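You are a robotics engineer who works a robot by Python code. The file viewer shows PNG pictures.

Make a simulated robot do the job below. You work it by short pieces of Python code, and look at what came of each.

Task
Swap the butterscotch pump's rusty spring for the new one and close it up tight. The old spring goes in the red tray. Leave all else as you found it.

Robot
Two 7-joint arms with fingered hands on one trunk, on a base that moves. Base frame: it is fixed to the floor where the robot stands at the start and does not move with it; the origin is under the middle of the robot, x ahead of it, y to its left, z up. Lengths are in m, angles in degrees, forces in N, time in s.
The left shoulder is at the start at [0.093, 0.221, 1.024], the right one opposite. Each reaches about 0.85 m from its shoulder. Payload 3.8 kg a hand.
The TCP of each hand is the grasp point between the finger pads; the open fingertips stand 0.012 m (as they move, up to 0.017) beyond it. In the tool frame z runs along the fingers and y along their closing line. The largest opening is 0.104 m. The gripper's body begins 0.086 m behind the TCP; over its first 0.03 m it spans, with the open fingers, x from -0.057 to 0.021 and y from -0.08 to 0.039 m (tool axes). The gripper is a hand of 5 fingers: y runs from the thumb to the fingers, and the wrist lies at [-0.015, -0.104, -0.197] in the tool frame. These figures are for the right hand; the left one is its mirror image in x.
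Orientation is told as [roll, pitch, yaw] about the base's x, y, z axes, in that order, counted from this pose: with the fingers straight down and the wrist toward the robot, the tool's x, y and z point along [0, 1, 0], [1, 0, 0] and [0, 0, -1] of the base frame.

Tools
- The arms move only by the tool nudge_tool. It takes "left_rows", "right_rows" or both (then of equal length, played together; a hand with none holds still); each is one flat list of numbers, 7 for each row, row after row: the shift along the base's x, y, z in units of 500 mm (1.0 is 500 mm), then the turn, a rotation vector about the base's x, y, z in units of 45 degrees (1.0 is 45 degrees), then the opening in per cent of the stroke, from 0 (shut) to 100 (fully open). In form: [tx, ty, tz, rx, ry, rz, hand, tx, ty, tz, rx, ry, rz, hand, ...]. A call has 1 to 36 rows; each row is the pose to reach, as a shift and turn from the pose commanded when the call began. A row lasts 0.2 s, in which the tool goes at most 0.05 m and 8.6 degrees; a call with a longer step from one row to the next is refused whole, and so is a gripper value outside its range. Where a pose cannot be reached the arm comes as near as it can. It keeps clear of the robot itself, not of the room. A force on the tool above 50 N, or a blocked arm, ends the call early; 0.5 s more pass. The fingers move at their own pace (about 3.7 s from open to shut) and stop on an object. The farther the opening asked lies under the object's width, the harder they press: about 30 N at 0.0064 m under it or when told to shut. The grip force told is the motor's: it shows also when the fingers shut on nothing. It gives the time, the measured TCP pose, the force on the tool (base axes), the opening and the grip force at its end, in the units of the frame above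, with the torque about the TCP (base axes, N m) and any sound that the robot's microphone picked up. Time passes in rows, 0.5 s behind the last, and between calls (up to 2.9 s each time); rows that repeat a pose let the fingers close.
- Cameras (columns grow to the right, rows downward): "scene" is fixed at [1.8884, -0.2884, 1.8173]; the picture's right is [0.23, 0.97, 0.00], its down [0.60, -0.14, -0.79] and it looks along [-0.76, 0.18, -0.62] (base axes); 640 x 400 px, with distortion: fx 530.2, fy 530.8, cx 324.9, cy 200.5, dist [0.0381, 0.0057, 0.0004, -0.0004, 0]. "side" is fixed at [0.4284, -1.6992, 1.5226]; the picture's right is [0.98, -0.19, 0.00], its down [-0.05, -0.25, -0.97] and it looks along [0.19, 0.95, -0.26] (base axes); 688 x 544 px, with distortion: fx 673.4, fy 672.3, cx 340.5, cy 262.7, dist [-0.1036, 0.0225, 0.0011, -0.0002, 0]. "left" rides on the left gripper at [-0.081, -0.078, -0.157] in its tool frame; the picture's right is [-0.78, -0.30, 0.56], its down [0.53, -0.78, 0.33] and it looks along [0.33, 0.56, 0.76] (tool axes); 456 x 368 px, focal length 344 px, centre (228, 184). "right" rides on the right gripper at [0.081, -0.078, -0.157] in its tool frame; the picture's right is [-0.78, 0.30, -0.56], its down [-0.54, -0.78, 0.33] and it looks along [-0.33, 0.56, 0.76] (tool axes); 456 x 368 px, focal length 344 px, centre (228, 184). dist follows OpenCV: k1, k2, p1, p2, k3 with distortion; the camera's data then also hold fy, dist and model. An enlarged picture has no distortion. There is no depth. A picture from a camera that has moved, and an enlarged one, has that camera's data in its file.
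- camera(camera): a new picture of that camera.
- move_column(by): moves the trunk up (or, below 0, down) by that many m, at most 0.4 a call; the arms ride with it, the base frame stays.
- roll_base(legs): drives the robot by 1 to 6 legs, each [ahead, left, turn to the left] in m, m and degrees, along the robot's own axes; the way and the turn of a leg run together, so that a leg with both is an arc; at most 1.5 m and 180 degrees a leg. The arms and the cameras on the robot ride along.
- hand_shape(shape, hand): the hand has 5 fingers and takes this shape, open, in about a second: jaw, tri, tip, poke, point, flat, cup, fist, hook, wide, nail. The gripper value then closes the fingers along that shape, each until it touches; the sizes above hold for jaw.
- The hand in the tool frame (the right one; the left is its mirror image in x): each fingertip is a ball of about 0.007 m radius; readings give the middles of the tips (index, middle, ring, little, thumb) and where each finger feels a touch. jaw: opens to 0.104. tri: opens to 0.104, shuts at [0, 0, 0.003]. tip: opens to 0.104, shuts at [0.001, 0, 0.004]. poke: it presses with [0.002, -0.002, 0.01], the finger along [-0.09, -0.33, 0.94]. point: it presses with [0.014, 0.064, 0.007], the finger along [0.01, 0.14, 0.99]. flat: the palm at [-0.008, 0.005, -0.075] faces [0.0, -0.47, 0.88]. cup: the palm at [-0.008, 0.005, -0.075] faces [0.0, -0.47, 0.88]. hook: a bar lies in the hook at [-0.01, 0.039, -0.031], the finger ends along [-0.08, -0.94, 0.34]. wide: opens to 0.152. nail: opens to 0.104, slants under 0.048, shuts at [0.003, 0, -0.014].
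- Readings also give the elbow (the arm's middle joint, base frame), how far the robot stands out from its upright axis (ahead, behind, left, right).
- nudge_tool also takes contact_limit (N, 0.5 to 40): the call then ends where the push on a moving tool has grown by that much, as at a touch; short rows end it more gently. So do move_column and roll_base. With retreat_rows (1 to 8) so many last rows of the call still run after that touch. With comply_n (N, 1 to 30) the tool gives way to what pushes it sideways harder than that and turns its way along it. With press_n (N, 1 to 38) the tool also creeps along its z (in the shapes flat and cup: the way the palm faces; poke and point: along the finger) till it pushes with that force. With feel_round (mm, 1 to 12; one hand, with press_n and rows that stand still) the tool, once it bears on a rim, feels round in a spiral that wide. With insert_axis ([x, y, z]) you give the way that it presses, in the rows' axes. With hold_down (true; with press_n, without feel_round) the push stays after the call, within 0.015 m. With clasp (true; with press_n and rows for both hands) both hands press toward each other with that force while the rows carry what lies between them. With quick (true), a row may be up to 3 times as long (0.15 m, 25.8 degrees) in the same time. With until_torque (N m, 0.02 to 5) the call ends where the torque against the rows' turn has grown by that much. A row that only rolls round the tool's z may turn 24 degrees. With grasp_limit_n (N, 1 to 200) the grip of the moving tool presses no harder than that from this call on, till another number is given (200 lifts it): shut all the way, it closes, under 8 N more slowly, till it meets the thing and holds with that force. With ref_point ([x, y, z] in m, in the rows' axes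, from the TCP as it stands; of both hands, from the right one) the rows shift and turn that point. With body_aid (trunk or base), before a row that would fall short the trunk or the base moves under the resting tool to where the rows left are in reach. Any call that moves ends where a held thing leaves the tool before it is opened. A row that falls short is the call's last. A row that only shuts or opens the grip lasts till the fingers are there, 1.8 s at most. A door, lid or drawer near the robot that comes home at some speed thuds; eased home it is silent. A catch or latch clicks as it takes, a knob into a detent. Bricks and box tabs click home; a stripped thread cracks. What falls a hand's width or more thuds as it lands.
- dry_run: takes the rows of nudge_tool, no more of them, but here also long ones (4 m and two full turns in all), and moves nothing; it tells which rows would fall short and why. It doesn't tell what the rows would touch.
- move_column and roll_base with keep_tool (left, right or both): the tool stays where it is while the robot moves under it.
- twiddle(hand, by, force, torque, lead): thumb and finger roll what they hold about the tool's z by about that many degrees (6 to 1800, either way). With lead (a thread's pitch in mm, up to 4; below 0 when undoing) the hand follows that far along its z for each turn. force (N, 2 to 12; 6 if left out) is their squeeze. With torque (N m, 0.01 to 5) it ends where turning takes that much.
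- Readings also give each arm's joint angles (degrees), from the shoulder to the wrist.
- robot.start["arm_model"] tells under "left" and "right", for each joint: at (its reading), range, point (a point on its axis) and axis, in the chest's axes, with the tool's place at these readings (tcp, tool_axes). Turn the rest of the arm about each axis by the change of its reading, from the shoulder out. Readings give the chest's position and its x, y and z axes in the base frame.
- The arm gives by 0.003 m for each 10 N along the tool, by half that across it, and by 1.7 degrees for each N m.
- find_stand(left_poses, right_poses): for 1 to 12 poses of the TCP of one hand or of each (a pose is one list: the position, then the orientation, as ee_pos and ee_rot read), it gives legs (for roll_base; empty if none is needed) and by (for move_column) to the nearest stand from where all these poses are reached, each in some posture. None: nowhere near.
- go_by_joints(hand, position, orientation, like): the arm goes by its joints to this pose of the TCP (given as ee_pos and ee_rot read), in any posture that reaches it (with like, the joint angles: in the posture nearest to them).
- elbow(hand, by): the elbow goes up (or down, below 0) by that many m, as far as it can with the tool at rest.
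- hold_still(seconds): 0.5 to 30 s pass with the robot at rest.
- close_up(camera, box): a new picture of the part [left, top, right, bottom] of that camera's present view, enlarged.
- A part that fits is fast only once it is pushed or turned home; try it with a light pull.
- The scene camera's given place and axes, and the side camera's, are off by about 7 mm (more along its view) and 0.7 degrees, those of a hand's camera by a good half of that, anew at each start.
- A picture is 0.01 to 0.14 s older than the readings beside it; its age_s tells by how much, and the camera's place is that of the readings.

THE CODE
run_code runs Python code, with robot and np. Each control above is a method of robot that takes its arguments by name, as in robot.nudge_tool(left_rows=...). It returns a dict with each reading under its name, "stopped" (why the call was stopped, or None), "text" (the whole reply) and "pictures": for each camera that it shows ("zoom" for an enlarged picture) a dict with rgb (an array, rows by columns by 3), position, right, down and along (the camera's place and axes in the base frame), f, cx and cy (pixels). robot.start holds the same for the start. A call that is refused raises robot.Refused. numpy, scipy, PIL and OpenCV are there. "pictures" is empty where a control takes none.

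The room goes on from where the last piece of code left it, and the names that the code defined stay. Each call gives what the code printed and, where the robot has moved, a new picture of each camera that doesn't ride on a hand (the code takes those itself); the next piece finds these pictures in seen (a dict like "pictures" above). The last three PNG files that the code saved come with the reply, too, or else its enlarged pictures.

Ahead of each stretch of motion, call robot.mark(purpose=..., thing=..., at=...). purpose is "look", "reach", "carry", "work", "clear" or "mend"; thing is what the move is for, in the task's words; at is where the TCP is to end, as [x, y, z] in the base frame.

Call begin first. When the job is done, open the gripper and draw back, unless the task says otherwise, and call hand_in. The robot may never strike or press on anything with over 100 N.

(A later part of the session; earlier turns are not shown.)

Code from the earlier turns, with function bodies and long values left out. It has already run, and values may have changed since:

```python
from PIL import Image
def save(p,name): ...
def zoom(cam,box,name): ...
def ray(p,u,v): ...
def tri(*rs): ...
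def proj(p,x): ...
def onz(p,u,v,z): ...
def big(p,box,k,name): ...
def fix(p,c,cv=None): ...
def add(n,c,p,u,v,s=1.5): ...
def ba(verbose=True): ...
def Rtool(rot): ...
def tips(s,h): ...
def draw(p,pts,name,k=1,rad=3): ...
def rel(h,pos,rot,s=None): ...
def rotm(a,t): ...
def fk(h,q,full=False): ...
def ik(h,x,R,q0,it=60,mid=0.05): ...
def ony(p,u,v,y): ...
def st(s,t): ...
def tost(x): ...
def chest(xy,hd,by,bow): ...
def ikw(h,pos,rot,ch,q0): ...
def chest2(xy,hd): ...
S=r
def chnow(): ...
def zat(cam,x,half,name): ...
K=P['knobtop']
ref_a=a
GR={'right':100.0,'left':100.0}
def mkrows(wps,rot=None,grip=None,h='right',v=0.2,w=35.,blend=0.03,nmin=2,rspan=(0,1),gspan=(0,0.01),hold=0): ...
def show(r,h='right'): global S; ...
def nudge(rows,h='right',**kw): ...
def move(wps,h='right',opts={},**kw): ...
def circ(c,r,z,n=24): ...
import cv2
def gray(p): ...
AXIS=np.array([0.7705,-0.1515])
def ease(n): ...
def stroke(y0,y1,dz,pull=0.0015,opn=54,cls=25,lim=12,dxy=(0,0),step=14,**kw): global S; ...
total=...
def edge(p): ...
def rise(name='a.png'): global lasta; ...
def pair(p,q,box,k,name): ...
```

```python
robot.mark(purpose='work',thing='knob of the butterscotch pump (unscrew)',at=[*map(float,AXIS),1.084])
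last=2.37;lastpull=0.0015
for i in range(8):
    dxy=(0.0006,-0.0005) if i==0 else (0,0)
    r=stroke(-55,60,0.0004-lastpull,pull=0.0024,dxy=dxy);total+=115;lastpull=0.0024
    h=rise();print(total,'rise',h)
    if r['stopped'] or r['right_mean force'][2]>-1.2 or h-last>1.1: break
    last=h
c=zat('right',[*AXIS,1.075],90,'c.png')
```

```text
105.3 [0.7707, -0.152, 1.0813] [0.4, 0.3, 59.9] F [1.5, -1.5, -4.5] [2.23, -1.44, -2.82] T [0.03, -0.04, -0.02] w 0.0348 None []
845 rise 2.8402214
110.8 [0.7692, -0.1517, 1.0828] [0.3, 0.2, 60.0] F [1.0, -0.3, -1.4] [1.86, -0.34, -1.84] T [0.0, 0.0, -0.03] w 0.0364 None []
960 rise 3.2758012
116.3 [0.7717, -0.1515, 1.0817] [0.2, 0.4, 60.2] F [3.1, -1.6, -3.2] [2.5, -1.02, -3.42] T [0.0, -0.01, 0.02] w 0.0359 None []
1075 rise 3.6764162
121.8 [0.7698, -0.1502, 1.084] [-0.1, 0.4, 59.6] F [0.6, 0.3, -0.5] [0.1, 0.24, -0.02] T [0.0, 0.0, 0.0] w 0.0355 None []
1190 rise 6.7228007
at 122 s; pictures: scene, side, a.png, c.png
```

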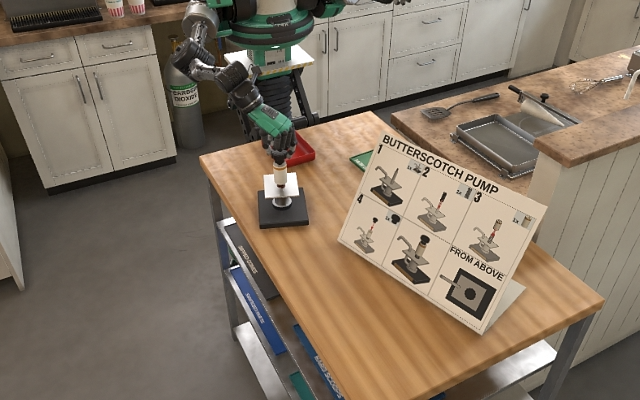

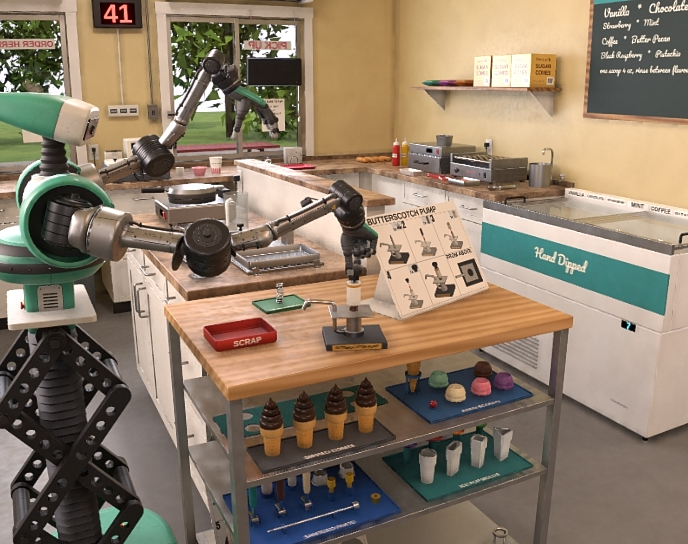

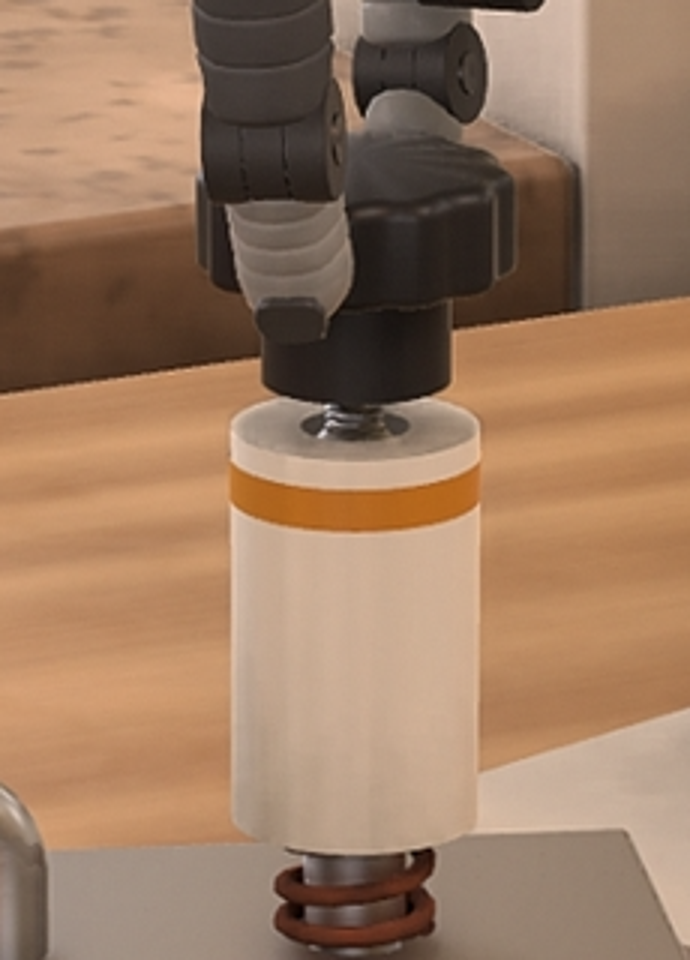

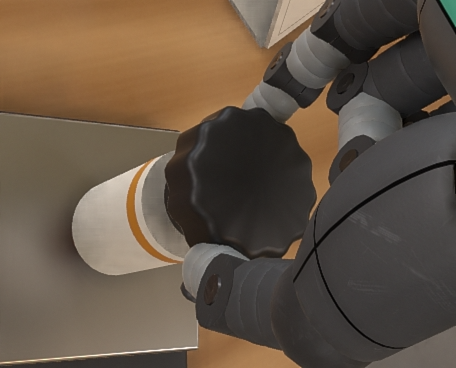

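```python
knob_ref=(dict(S),c)
PK=st(0.18,0.08);print(PK)
robot.mark(purpose='carry',thing='knob (set aside on the table)',at=[*map(float,PK),0.922])
p=S['right_ee_pos']
r=move([[p[0],p[1],1.135],[*(PK+[0.02,0.01]),1.10],[*PK,1.0],[*PK,0.930]],rot=[0,0,15],v=0.2,blend=0.028,rspan=(0.2,0.85))
a=zat('side',[*PK,0.93],45,'a.png');b=zat('scene',[*PK,0.93],33,'b.png');c=zat('side',K-[0,0,0.05],45,'c.png');big(c,(230,80,460,400),3,'c.png');stud_pic=c
```

```text
[ 0.6025 -0.2376]
time: 125.2
right_ee_pos: [0.6033, -0.2381, 0.93]
right_ee_rot: [0.2, 0.0, 15.1]
right_contact_force: [-0.7, -0.2, 0.4]
right_wrist_torque: [-0.01, -0.03, 0.0]
right_grip_width: 0.0348
right_finger_force: 11.9
right_shape: tip
right_fingertips: [[0.0003, 0.0238, 0.0044], [-0.009, -0.0025, -0.0591], [-0.0248, -0.0049, -0.0657], [-0.0368, -0.005, -0.07], [-0.0011, -0.0269, 0.0032]]
right_touch: [[0.0003, 0.02, 0.0042], -, -, -, [-0.0001, -0.022, 0.0028]]
right_joint angles: [27.6, 71.1, -39.8, 114.4, 44.3, -56.3, 44.2]
right joints allow a turn about the tool's z of: [140.0, -190.0]
at 125 s; pictures: scene, side, a.png, b.png, c.png
```

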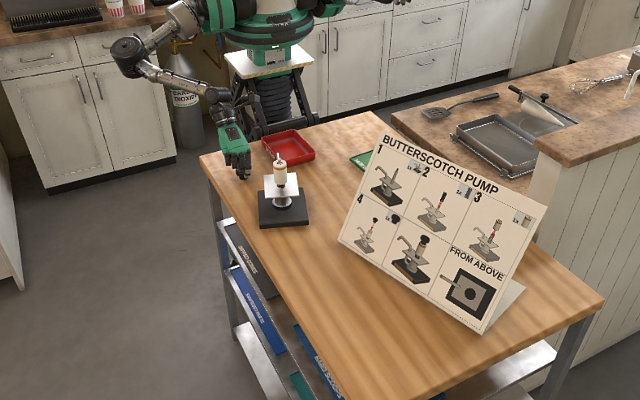

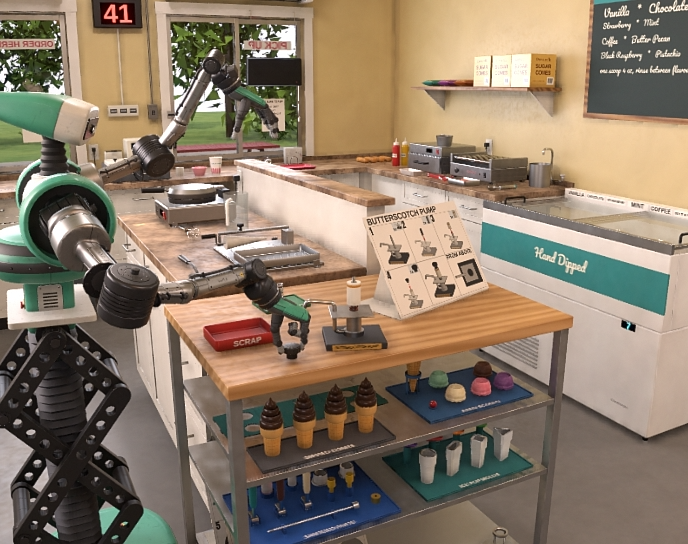

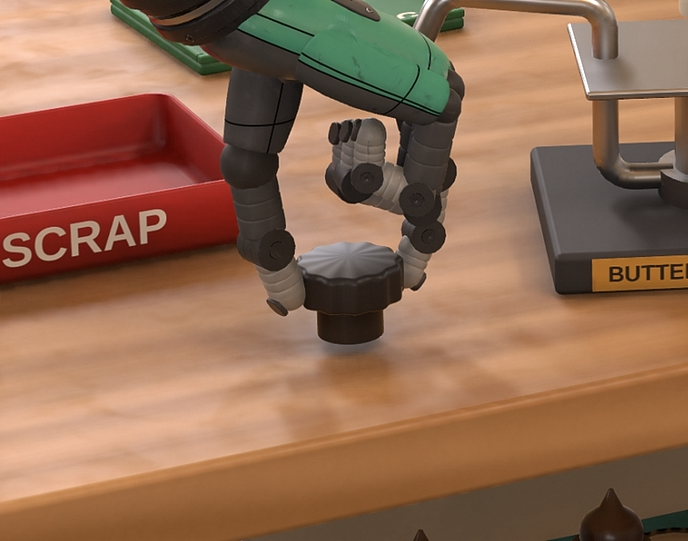

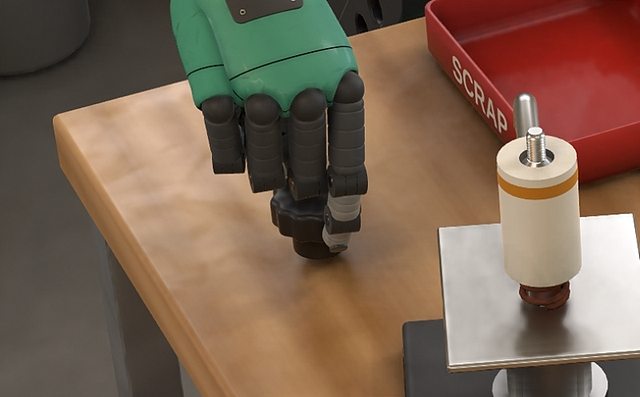

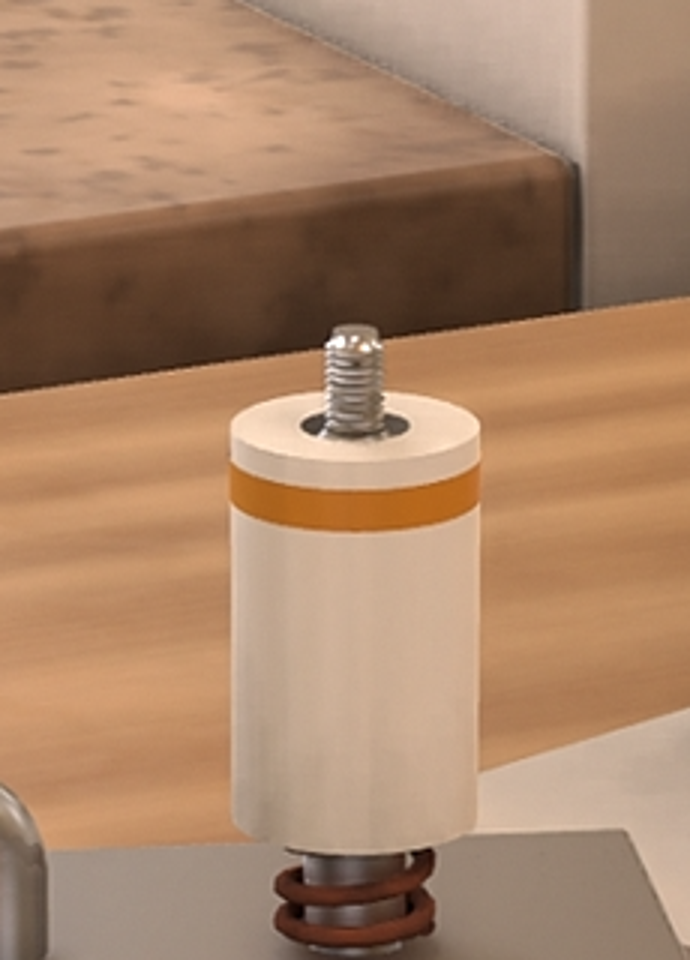

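```python
def down(dist,lim=2.5,step=0.002,**kw):
    n=int(np.ceil(dist/step));rows=[]
    for k in range(1,n+1): rows+=[0,0,-dist*k/n/0.5,0,0,0,GR['right']]
    return nudge(rows,contact_limit=lim,**kw)
r=down(0.012,2.5,0.0016)
```

```text
time: 127.1
right_ee_pos: [0.6023, -0.2379, 0.9241]
right_ee_rot: [0.2, 0.0, 15.1]
right_contact_force: [-0.8, -0.8, 1.6]
right_wrist_torque: [-0.02, 0.04, 0.02]
right_grip_width: 0.0348
right_finger_force: 12.0
right_shape: tip
right_fingertips: [[0.0003, 0.0238, 0.0044], [-0.009, -0.0025, -0.0591], [-0.0248, -0.0049, -0.0657], [-0.0368, -0.005, -0.07], [0.0, -0.0278, 0.0026]]
right_touch: [[-0.0003, 0.0206, 0.0045], -, -, -, [0.0004, -0.0222, 0.003]]
right_joint angles: [27.2, 70.8, -39.9, 114.1, 43.6, -55.8, 44.4]
right joints allow a turn about the tool's z of: [140.0, -190.0]
stopped in row 7 (right hand): the force on the tool changed by as much as was asked; the commanded pose now lies on the row's line, as far along as the tool got
at 127 s; pictures: scene, side
```

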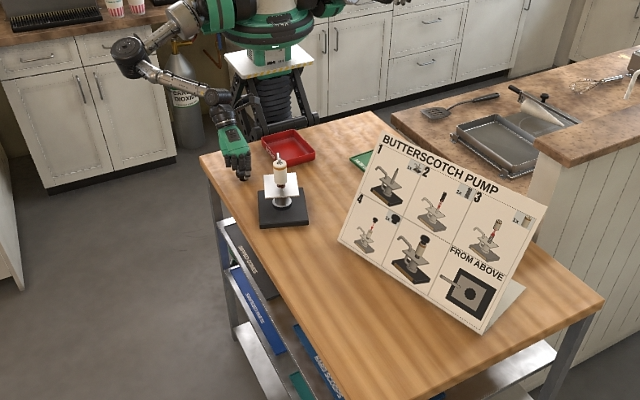

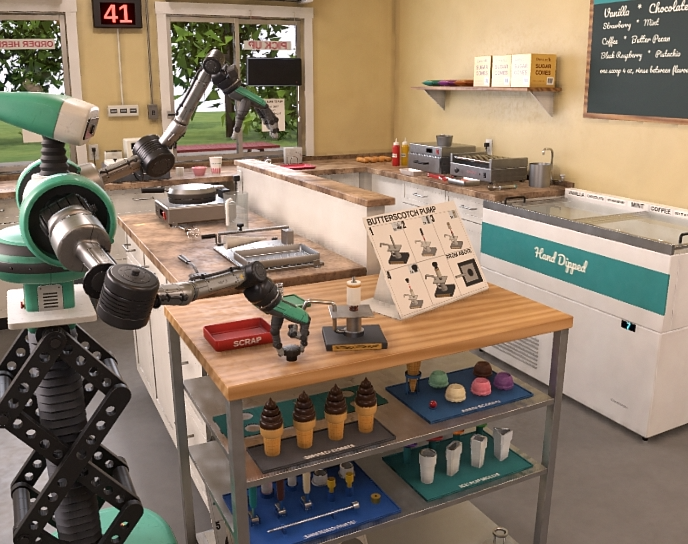

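```python
knob_park=np.array(S['right_ee_pos'])
def release_move(opn,wps,pre=1,**kw):
    GR['right']=opn
    rows=[0,0,0,0,0,0,opn]*pre+mkrows(wps,**kw)
    t=robot.dry_run(right_rows=[float(x) for x in rows])['text']
    if 'every row is in reach' not in t: raise RuntimeError(t)
    return nudge(rows)
robot.mark(purpose='clear',thing='knob',at=[0.68,-0.198,1.09])
r=release_move(58,[[*knob_park[:2],1.02],[0.68,-0.198,1.09]],v=0.2,blend=0.05)
robot.mark(purpose='reach',thing='white sleeve of the pump',at=[*map(float,AXIS),1.04])
r=robot.hand_shape(shape='tri',hand='right');show(r);GR['right']=100
a=zat('side',[*PK,0.93],45,'a.png');b=zat('scene',[*PK,0.93],33,'b.png');kp_side,kp_scene=a,b
```

```text
time: 130.4
right_ee_pos: [0.6809, -0.1984, 1.092]
right_ee_rot: [0.2, 0.1, 15.1]
right_contact_force: [-0.2, 0.2, -0.5]
right_wrist_torque: [0.03, 0.0, 0.03]
right_grip_width: 0.063
right_finger_force: 0.1
right_shape: tip
right_fingertips: [[-0.0002, 0.0373, 0.0044], [-0.0092, -0.0048, -0.0473], [-0.0245, -0.0071, -0.0576], [-0.0363, -0.0077, -0.0619], [0.0004, -0.0393, 0.0039]]
right_joint angles: [55.8, 53.4, -36.8, 100.1, 52.6, -82.3, 29.9]
right joints allow a turn about the tool's z of: [140.0, -110.0]
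time: 131.3
right_ee_pos: [0.6807, -0.1986, 1.0918]
right_ee_rot: [0.2, 0.0, 15.1]
right_contact_force: [0.0, -0.4, -0.6]
right_wrist_torque: [-0.01, 0.02, 0.01]
right_grip_width: 0.0947
right_finger_force: 0.1
right_shape: tri
right_fingertips: [[0.0088, 0.0577, 0.0028], [-0.0086, 0.0522, 0.0048], [-0.0245, -0.0071, -0.0576], [-0.0363, -0.0077, -0.0619], [0.0008, -0.0594, 0.0023]]
right_joint angles: [55.6, 53.5, -36.7, 100.2, 52.6, -82.2, 30.0]
at 132 s; pictures: scene, side, a.png, b.png
```

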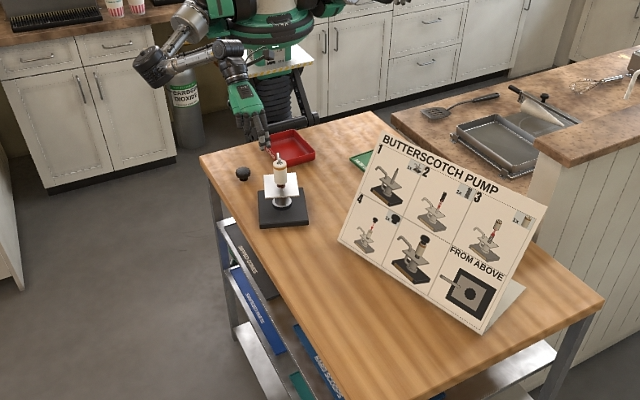

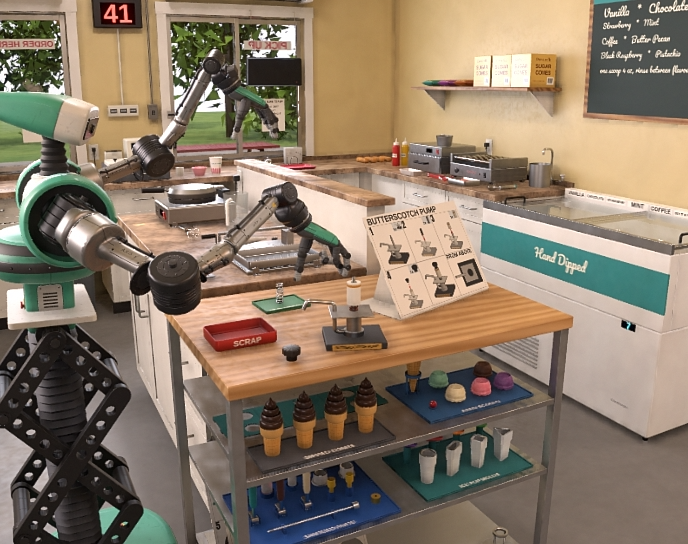

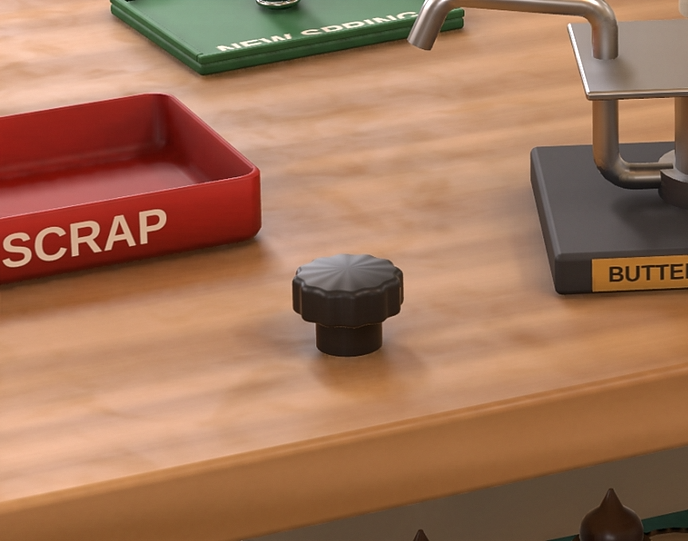

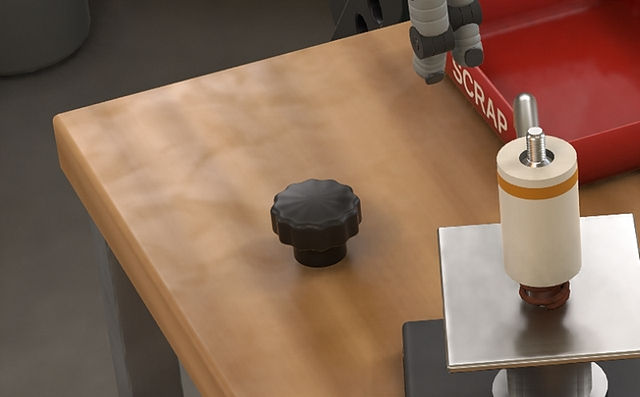

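```python
r=move([[*AXIS,1.108],[*AXIS,1.040]],rot=[0,0,15],grip=50,v=0.12,blend=0.025,hold=1)
T=tips(S,'right');print(T)
a=zat('side',K-[0,0,0.05],45,'a.png');c=zat('right',[*AXIS,1.035],90,'c.png')
pts=[T[0],T[1],T[4]]+circ(AXIS,0.017,0.9975)+circ(AXIS,0.017,1.054)
draw(fix(c,'right'),pts,'c.png',2,2)
```

```text
time: 136.9
right_ee_pos: [0.7698, -0.152, 1.038]
right_ee_rot: [0.2, 0.0, 15.1]
right_contact_force: [0.0, 0.7, 0.0]
right_wrist_torque: [0.04, -0.02, 0.03]
right_grip_width: 0.052
right_finger_force: 0.1
right_shape: tri
right_fingertips: [[0.0088, 0.033, 0.0041], [-0.0089, 0.0328, 0.0039], [-0.0241, -0.0079, -0.0553], [-0.0364, -0.0088, -0.0625], [0.0003, -0.0347, 0.0036]]
right_joint angles: [64.0, 36.3, -44.5, 71.8, 45.3, -72.0, 21.8]
right joints allow a turn about the tool's z of: [80.0, -60.0]
[[ 0.7994 -0.1349  1.0339]
 [ 0.8038 -0.152   1.0341]
 [ 0.7685 -0.1775  1.0932]
 [ 0.7708 -0.1896  1.1004]
 [ 0.7362 -0.1607  1.0344]]
at 137 s; pictures: scene, side, a.png, c.png
```

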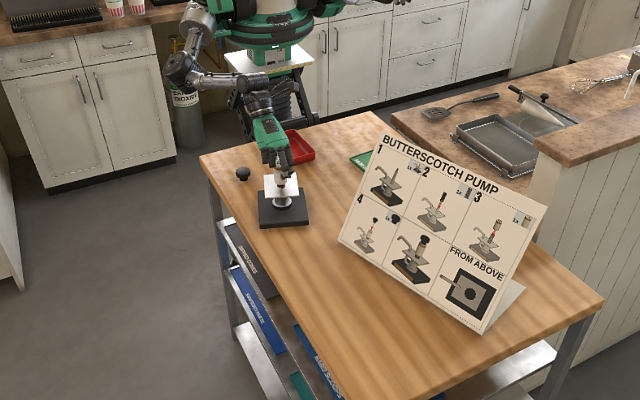

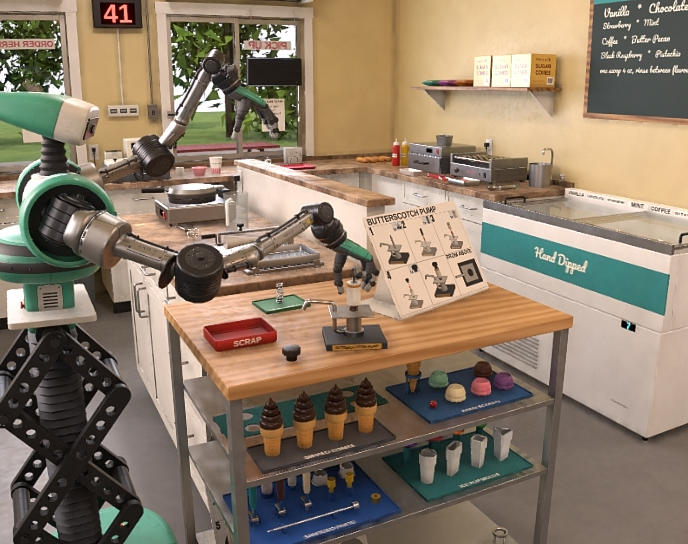

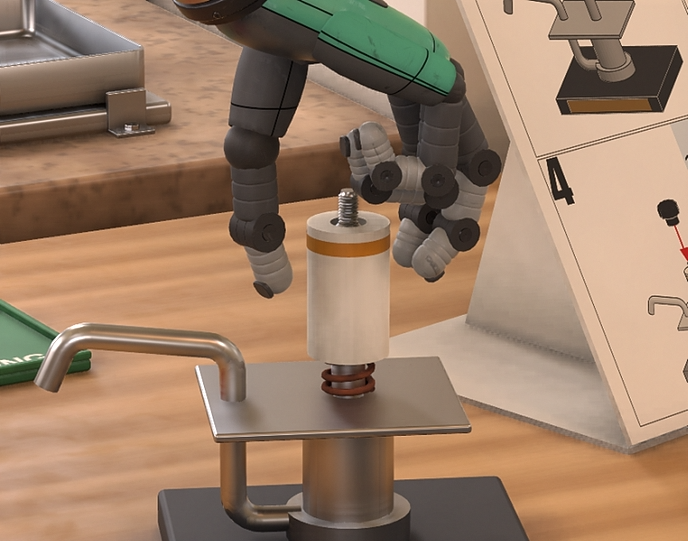

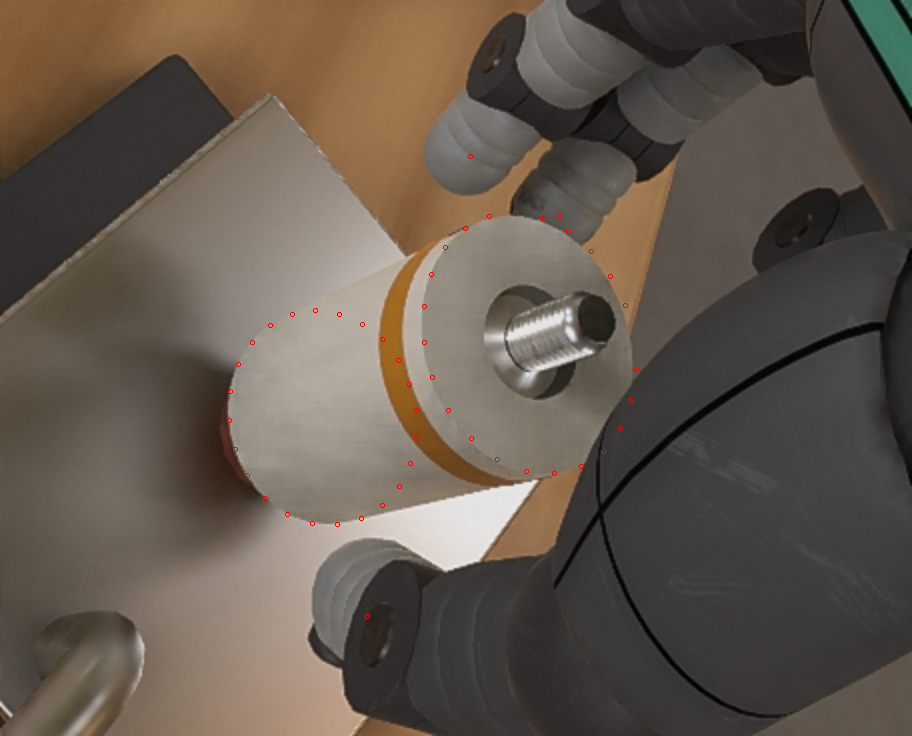

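```python
r=nudge([0,0,0,0,0,0,18]*2,grasp_limit_n=10)
sleeve_grip=dict(S)
c0=zat('right',[*AXIS,1.035],90,'c0.png')
robot.mark(purpose='carry',thing='white sleeve (lift off and set aside)',at=[0.629,0.008,0.942])
p=S['right_ee_pos']
r=move([[p[0],p[1],p[2]+0.085]],v=0.08)
sleeve_up=dict(S)
a=zat('side',[*AXIS,1.07],45,'a.png');c=zat('right',[*AXIS,1.035+0.085],90,'c.png');b=zat('scene',[*AXIS,1.06],33,'b.png')
```

```text
time: 138.4
right_ee_pos: [0.7699, -0.152, 1.0381]
right_ee_rot: [0.2, 0.0, 15.1]
right_contact_force: [-0.5, -0.5, 0.4]
right_mean force: [-0.12, -0.15, 0.02]
right_wrist_torque: [0.0, 0.01, -0.03]
right_grip_width: 0.0299
right_finger_force: 8.1
right_shape: tri
right_fingertips: [[0.0089, 0.02, 0.0048], [-0.0086, 0.0212, 0.0037], [-0.0243, -0.0082, -0.0607], [-0.0348, -0.0078, -0.0672], [-0.0004, -0.0229, 0.0024]]
right_touch: [[0.0063, 0.0151, 0.0044], [-0.0057, 0.0159, 0.0041], -, -, [0.0009, -0.0175, 0.0023]]
right_joint angles: [64.0, 36.3, -44.5, 71.8, 45.3, -72.1, 21.8]
right joints allow a turn about the tool's z of: [80.0, -60.0]
time: 140.5
right_ee_pos: [0.7722, -0.1522, 1.1243]
right_ee_rot: [-0.1, 0.2, 15.3]
right_contact_force: [0.2, 0.5, -0.3]
right_wrist_torque: [0.0, 0.03, -0.01]
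right_grip_width: 0.0289
right_finger_force: 10.0
right_shape: tri
right_fingertips: [[0.0086, 0.0186, 0.0035], [-0.0088, 0.0198, 0.004], [-0.0241, -0.0037, -0.0653], [-0.0367, -0.0055, -0.071], [0.0002, -0.0234, 0.0032]]
right_touch: [[0.0057, 0.0147, 0.0036], [-0.0065, 0.0159, 0.004], -, -, [-0.0007, -0.0184, 0.0034]]
right_joint angles: [72.9, 34.5, -42.6, 70.1, 46.7, -81.3, 19.6]
right joints allow a turn about the tool's z of: [80.0, -60.0]
at 140 s; pictures: scene, side, a.png, c.png, b.png
```

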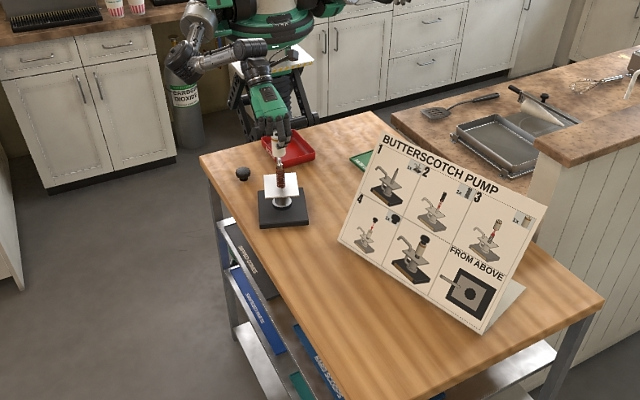

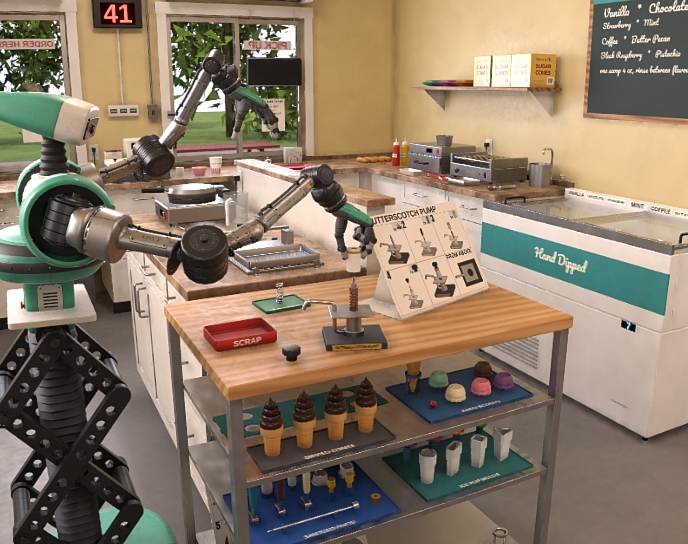

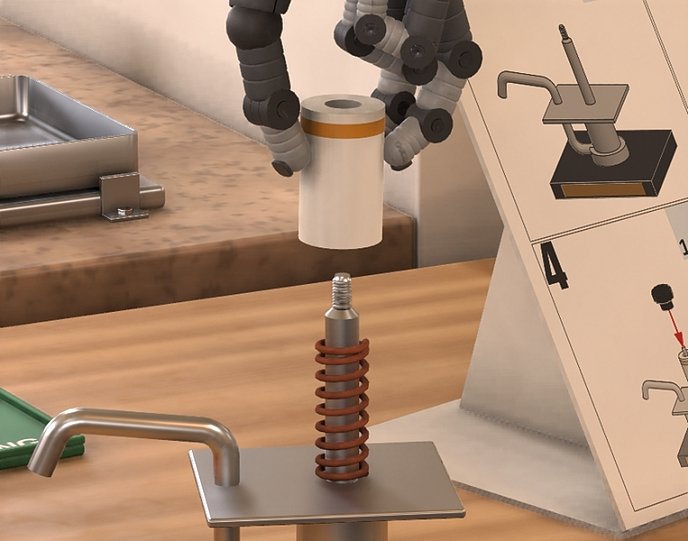

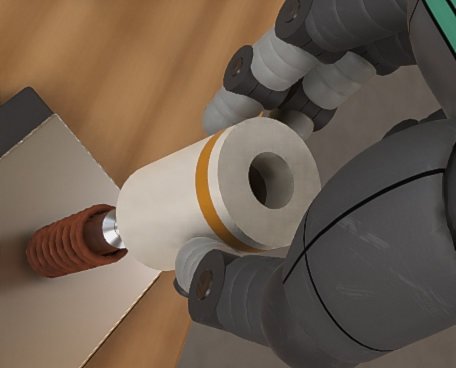

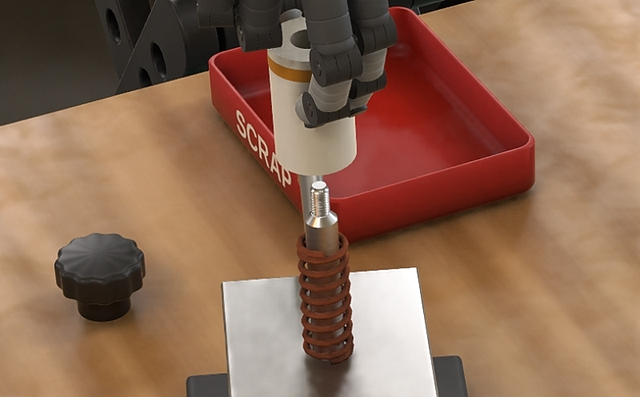

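```python
up_side,up_scene,up_hand=a,b,c
PS=st(0.28,0.31);print(PS)
robot.mark(purpose='carry',thing='white sleeve (set aside on the table)',at=[*map(float,PS),0.942])
r=move([[*PS,1.115],[*PS,0.948]],v=0.2,blend=0.08)
r=down(0.011,2.5,0.0016)
a=zat('side',[*PS,0.95],45,'a.png');c=zat('right',[*PS,0.94],90,'c.png');b=zat('scene',[*PS,0.94],33,'b.png')
```

```text
[0.6384 0.0106]
time: 143.9
right_ee_pos: [0.6361, 0.0113, 0.9474]
right_ee_rot: [-0.1, 0.2, 15.3]
right_contact_force: [-0.3, -0.3, 0.6]
right_wrist_torque: [0.02, 0.0, 0.02]
right_grip_width: 0.028
right_finger_force: 9.7
right_shape: tri
right_fingertips: [[0.0086, 0.0186, 0.0035], [-0.0088, 0.0198, 0.004], [-0.0241, -0.0037, -0.0653], [-0.0367, -0.0055, -0.071], [-0.0009, -0.0235, 0.0033]]
right_touch: [[0.006, 0.0145, 0.0036], [-0.0072, 0.0162, 0.0036], -, -, [-0.0011, -0.0168, 0.0031]]
right_joint angles: [53.9, 25.9, -57.5, 90.3, 26.7, -77.6, 51.2]
right joints allow a turn about the tool's z of: [100.0, -110.0]
time: 145.8
right_ee_pos: [0.6356, 0.0105, 0.94]
right_ee_rot: [-0.1, 0.2, 15.3]
right_contact_force: [0.3, 0.2, 1.7]
right_wrist_torque: [-0.02, -0.02, -0.01]
right_grip_width: 0.0284
right_finger_force: 9.8
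right_shape: tri
right_fingertips: [[0.0086, 0.0186, 0.0035], [-0.0088, 0.0198, 0.004], [-0.0241, -0.0037, -0.0653], [-0.0367, -0.0055, -0.071], [0.0005, -0.0228, 0.0035]]
right_touch: [[0.0061, 0.0153, 0.0045], [-0.007, 0.0162, 0.0033], -, -, [-0.0009, -0.018, 0.0032]]
right_joint angles: [53.3, 25.8, -57.7, 89.8, 26.1, -76.8, 51.3]
right joints allow a turn about the tool's z of: [100.0, -110.0]
stopped in row 7 (right hand): the force on the tool changed by as much as was asked; the commanded pose now lies on the row's line, as far along as the tool got
at 146 s; pictures: scene, side, a.png, c.png, b.png
```

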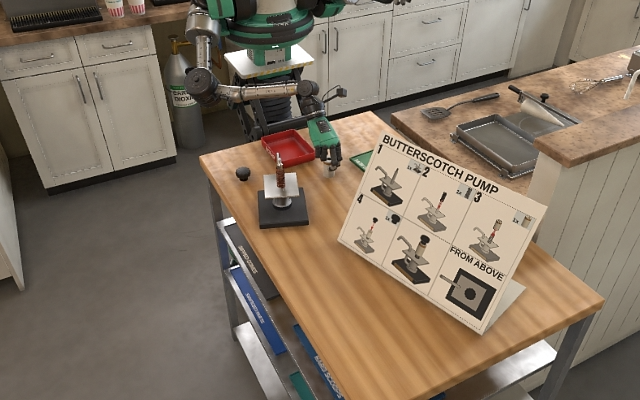

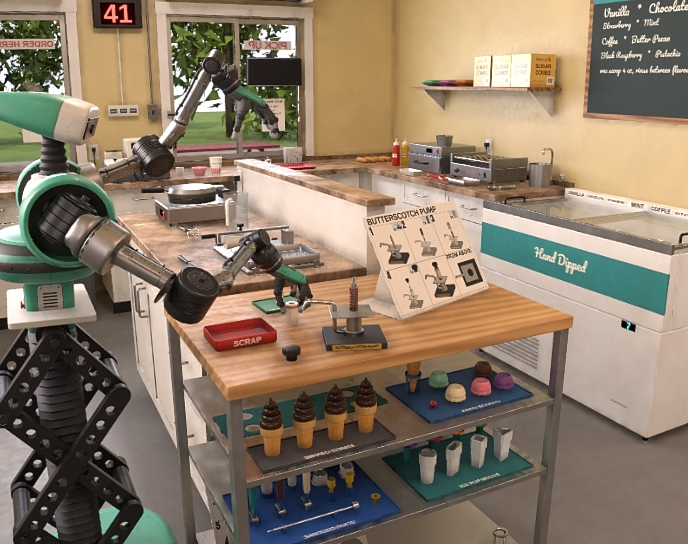

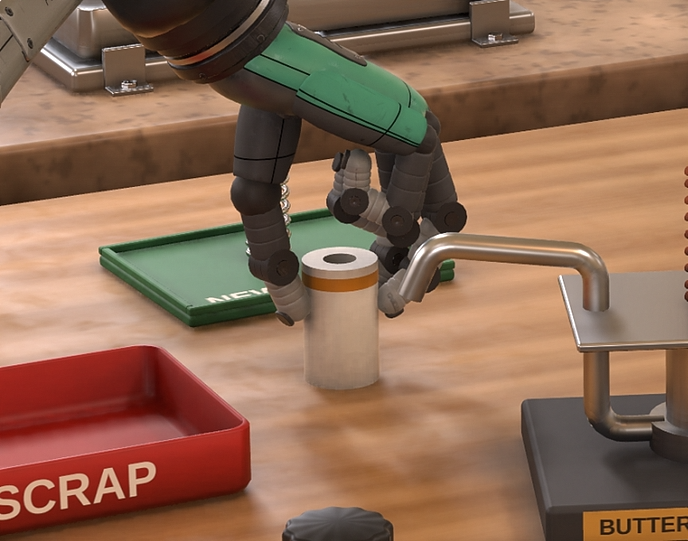

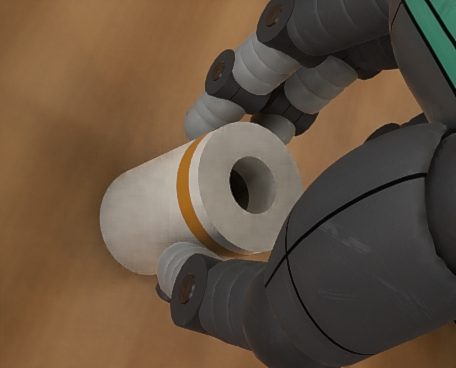

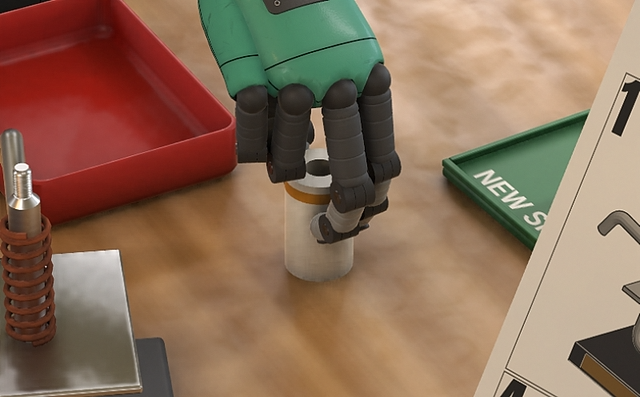

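```python
sleeve_park=np.array(S['right_ee_pos']);sp_hand=c
robot.mark(purpose='clear',thing='white sleeve',at=[*map(float,sleeve_park)])
r=nudge([0,0,0,0,0,0,48])
robot.mark(purpose='reach',thing='rusty spring',at=[*map(float,AXIS),1.029])
r=move([[*sleeve_park[:2],1.10],[*AXIS,1.125],[*AXIS,1.029]],rot=[0,0,15],grip=38,gspan=(0.45,0.7),v=0.2,blend=0.045,hold=1)
T=tips(S,'right');print(T)
a=zat('side',K-[0,0,0.05],45,'a.png');c=zat('right',[*AXIS,1.025],90,'c.png')
pts=[T[0],T[1],T[4]]+circ(AXIS,0.011,0.981)+circ(AXIS,0.011,1.039)
draw(fix(c,'right'),pts,'c.png',2,2);b=zat('scene',[*PS,0.94],33,'b.png');sp_scene=b
```

```text
time: 147.5
right_ee_pos: [0.6358, 0.0104, 0.9395]
right_ee_rot: [-0.1, 0.2, 15.3]
right_contact_force: [-0.4, 0.0, -0.1]
right_mean force: [-0.18, -0.13, 0.69]
right_wrist_torque: [-0.01, -0.01, 0.03]
right_grip_width: 0.05
right_finger_force: 0.1
right_shape: tri
right_fingertips: [[0.0091, 0.0317, 0.0042], [-0.0087, 0.0317, 0.0037], [-0.025, -0.0064, -0.0565], [-0.0369, -0.0081, -0.0627], [-0.0007, -0.0332, 0.0036]]
right_joint angles: [53.3, 25.8, -57.7, 89.7, 26.1, -76.7, 51.3]
right joints allow a turn about the tool's z of: [100.0, -110.0]
time: 151.3
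right_ee_pos: [0.7719, -0.1511, 1.0293]
right_ee_rot: [-0.1, 0.0, 14.6]
right_contact_force: [-0.9, 0.5, 0.1]
right_wrist_torque: [0.03, 0.03, -0.02]
right_grip_width: 0.0397
right_finger_force: 0.2
right_shape: tri
right_fingertips: [[0.0089, 0.0269, 0.0035], [-0.0085, 0.027, 0.004], [-0.024, -0.0065, -0.0545], [-0.0366, -0.0081, -0.0616], [-0.0004, -0.0273, 0.0027]]
right_joint angles: [62.8, 35.3, -43.5, 71.1, 43.5, -71.7, 21.8]
right joints allow a turn about the tool's z of: [80.0, -60.0]
[[ 0.7957 -0.1357  1.0258]
 [ 0.8002 -0.1525  1.0253]
 [ 0.7716 -0.1759  1.0838]
 [ 0.7733 -0.1885  1.091 ]
 [ 0.7456 -0.1584  1.0266]]
at 151 s; pictures: scene, side, a.png, c.png, b.png
```

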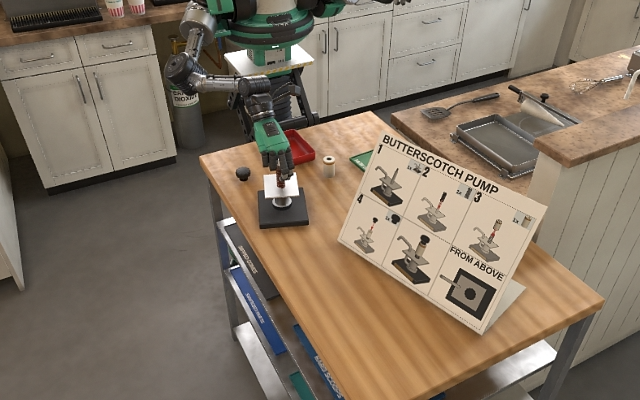

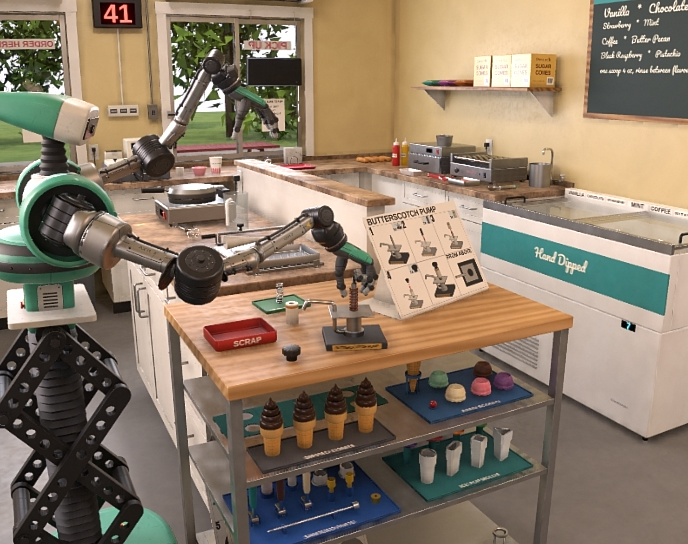

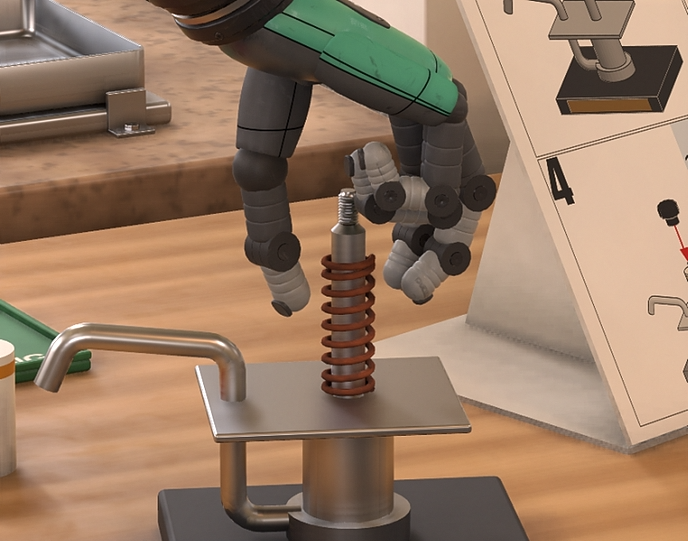

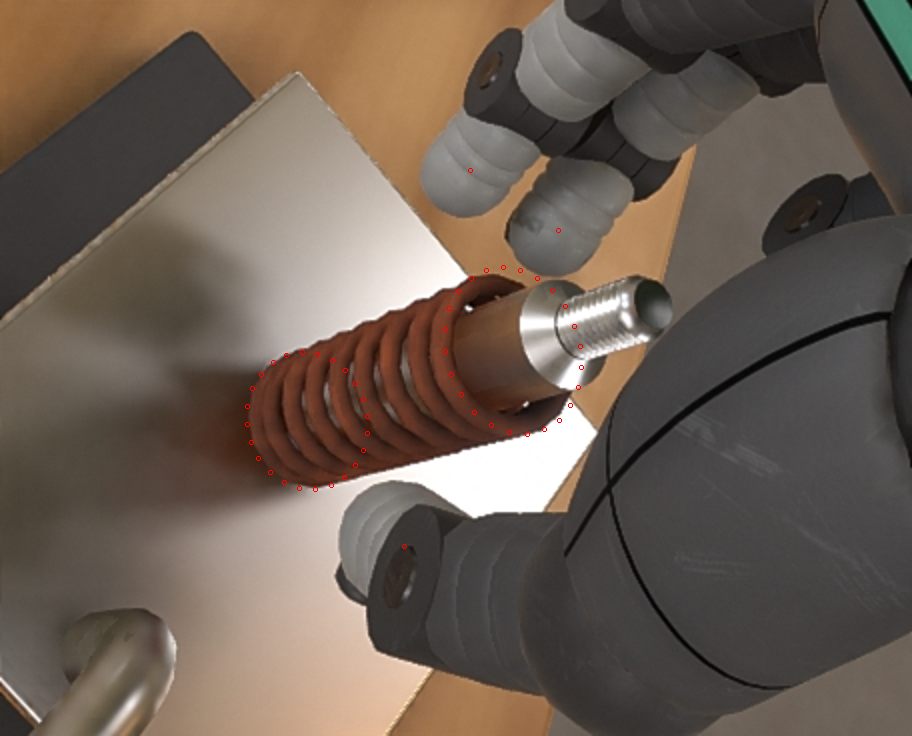

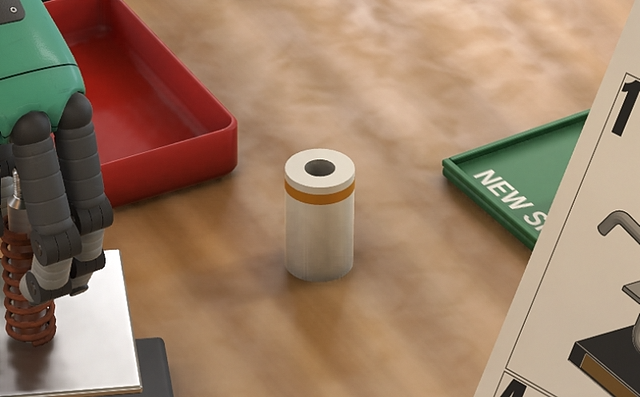

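```python
r=nudge([-0.0007/0.5,-0.0002/0.5,0,0,0,0,8]*3,grasp_limit_n=8)
spring_grip=dict(S)
c0=zat('right',[*AXIS,1.025],90,'c0.png');spg_hand=c0
robot.mark(purpose='carry',thing='old rusty spring to the red tray',at=[0.495,-0.09,0.948])
p=S['right_ee_pos']
r=move([[p[0],p[1],p[2]+0.102]],v=0.09)
spring_up=dict(S)
a=zat('side',[*AXIS,1.07],45,'a.png');c=zat('right',[*AXIS,1.025+0.102],90,'c.png');b=zat('scene',[*AXIS,1.06],33,'b.png')
su_side,su_scene,su_hand=a,b,c
```

```text
time: 153.0
right_ee_pos: [0.7717, -0.1512, 1.0296]
right_ee_rot: [-0.1, 0.0, 14.6]
right_contact_force: [-0.4, 0.0, -0.8]
right_mean force: [-1.05, -0.45, 0.05]
right_wrist_torque: [-0.02, 0.0, 0.0]
right_grip_width: 0.0156
right_finger_force: 5.1
right_shape: tri
right_fingertips: [[0.0086, 0.0141, 0.004], [-0.0095, 0.0132, 0.0043], [-0.0244, -0.0071, -0.0617], [-0.0361, -0.0072, -0.0679], [0.0004, -0.0168, 0.0032]]
right_touch: [[0.0059, 0.0091, 0.0049], [-0.0057, 0.01, 0.0033], -, -, [-0.0007, -0.0126, 0.003]]
right_joint angles: [62.8, 35.3, -43.5, 71.1, 43.5, -71.7, 21.8]
right joints allow a turn about the tool's z of: [80.0, -60.0]
time: 155.2
right_ee_pos: [0.7701, -0.1538, 1.131]
right_ee_rot: [-0.1, 0.1, 14.6]
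right_contact_force: [0.3, 0.0, -0.6]
right_wrist_torque: [0.01, -0.04, -0.01]
right_grip_width: 0.0157
right_finger_force: 5.8
right_shape: tri
right_fingertips: [[0.0086, 0.0141, 0.004], [-0.0095, 0.0132, 0.0043], [-0.0249, -0.0049, -0.0653], [-0.0373, -0.0057, -0.07], [0.0004, -0.0168, 0.0032]]
right_touch: [[0.0059, 0.0091, 0.0041], [-0.0062, 0.01, 0.0041], -, -, [-0.0007, -0.0112, 0.0029]]
right_joint angles: [72.9, 33.8, -41.0, 70.0, 45.5, -82.5, 19.4]
right joints allow a turn about the tool's z of: [80.0, -60.0]
at 155 s; pictures: scene, side, a.png, c.png, b.png
```

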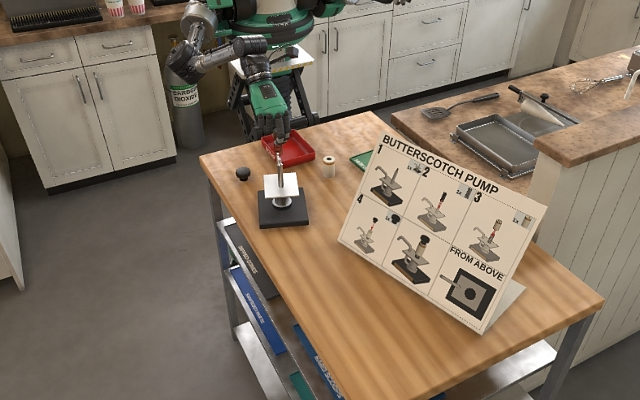

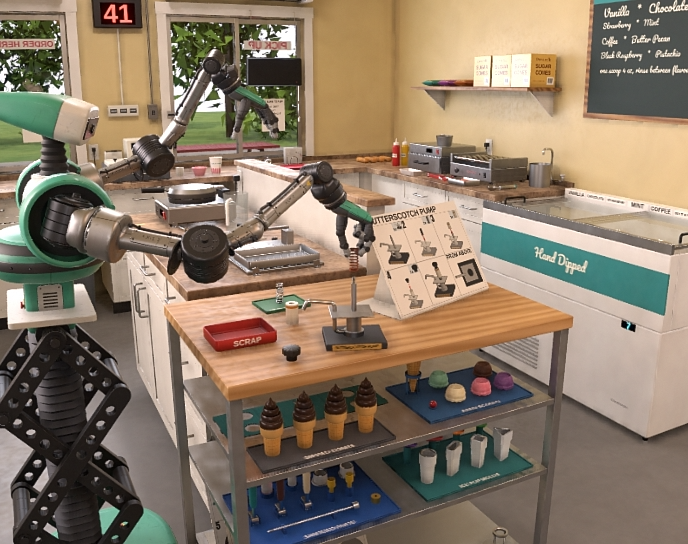

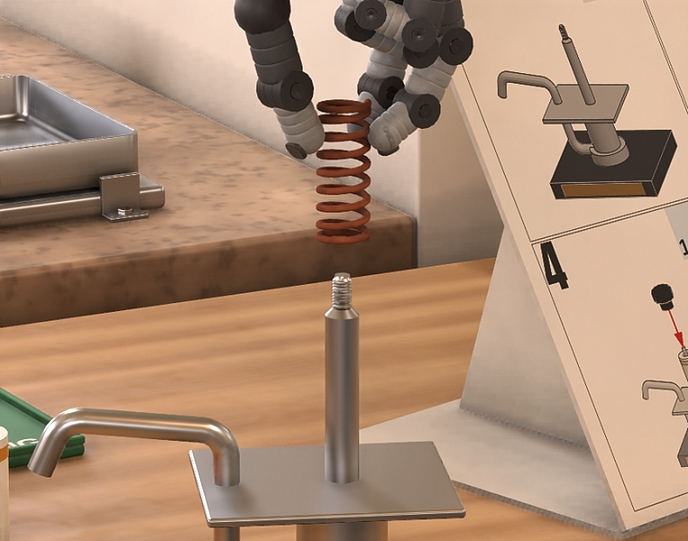

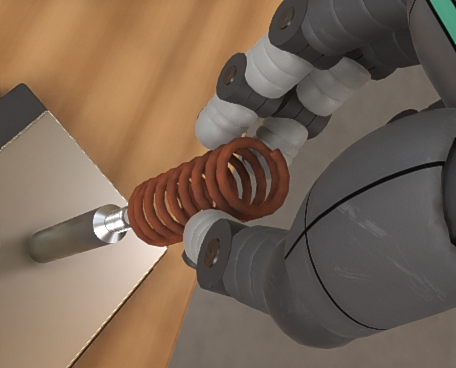

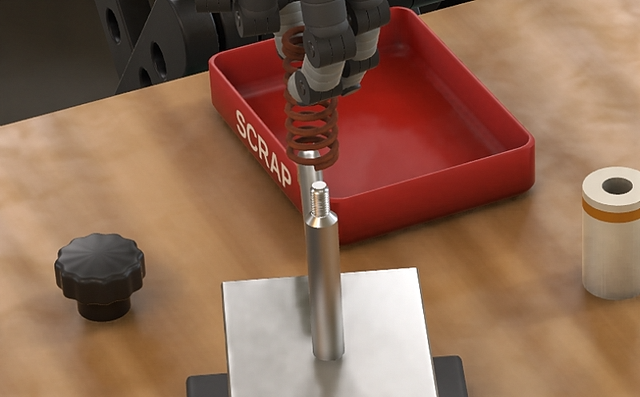

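```python
rotT=[42,0,22];zt=Rtool(rotT)[:,2]
bot=np.array([*st(0.11,0.285),0.903+0.0075]);tc=bot-0.0495*zt;print(tc,tost(tc))
robot.mark(purpose='carry',thing='old rusty spring to the red tray',at=[float(v) for v in tc])
r=move([[tc[0]+0.03,tc[1]-0.005,1.11],[tc[0],tc[1],tc[2]+0.012]],rot=rotT,v=0.2,blend=0.08,rspan=(0.2,0.9))
print(S['right_elbow'],tost(S['right_elbow']))
a=zat('side',tc,45,'a.png');c=zat('right',tc,130,'c.png');b=zat('scene',tc,33,'b.png')
```

```text
[ 0.4934 -0.0889  0.9473] [0.1139 0.2521]
time: 158.7
right_ee_pos: [0.4938, -0.0856, 0.9584]
right_ee_rot: [42.1, -0.1, 22.0]
right_contact_force: [-0.2, 0.5, -1.1]
right_wrist_torque: [0.01, 0.0, -0.03]
right_grip_width: 0.0166
right_finger_force: 8.2
right_shape: tri
right_fingertips: [[0.0086, 0.0141, 0.004], [-0.0095, 0.0132, 0.0043], [-0.0247, -0.0043, -0.0658], [-0.0364, -0.0049, -0.0702], [-0.0014, -0.0162, 0.0036]]
right_touch: [[0.0063, 0.0093, 0.0045], [-0.0057, 0.0104, 0.0048], -, -, [-0.0012, -0.0112, 0.0024]]
right_joint angles: [1.2, 58.4, -17.7, 123.3, 67.7, -40.7, 38.8]
right joints allow a turn about the tool's z of: [140.0, -190.0]
[0.2307, -0.504, 1.0935] [-0.2487 -0.0793]
at 159 s; pictures: scene, side, a.png, c.png, b.png
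```

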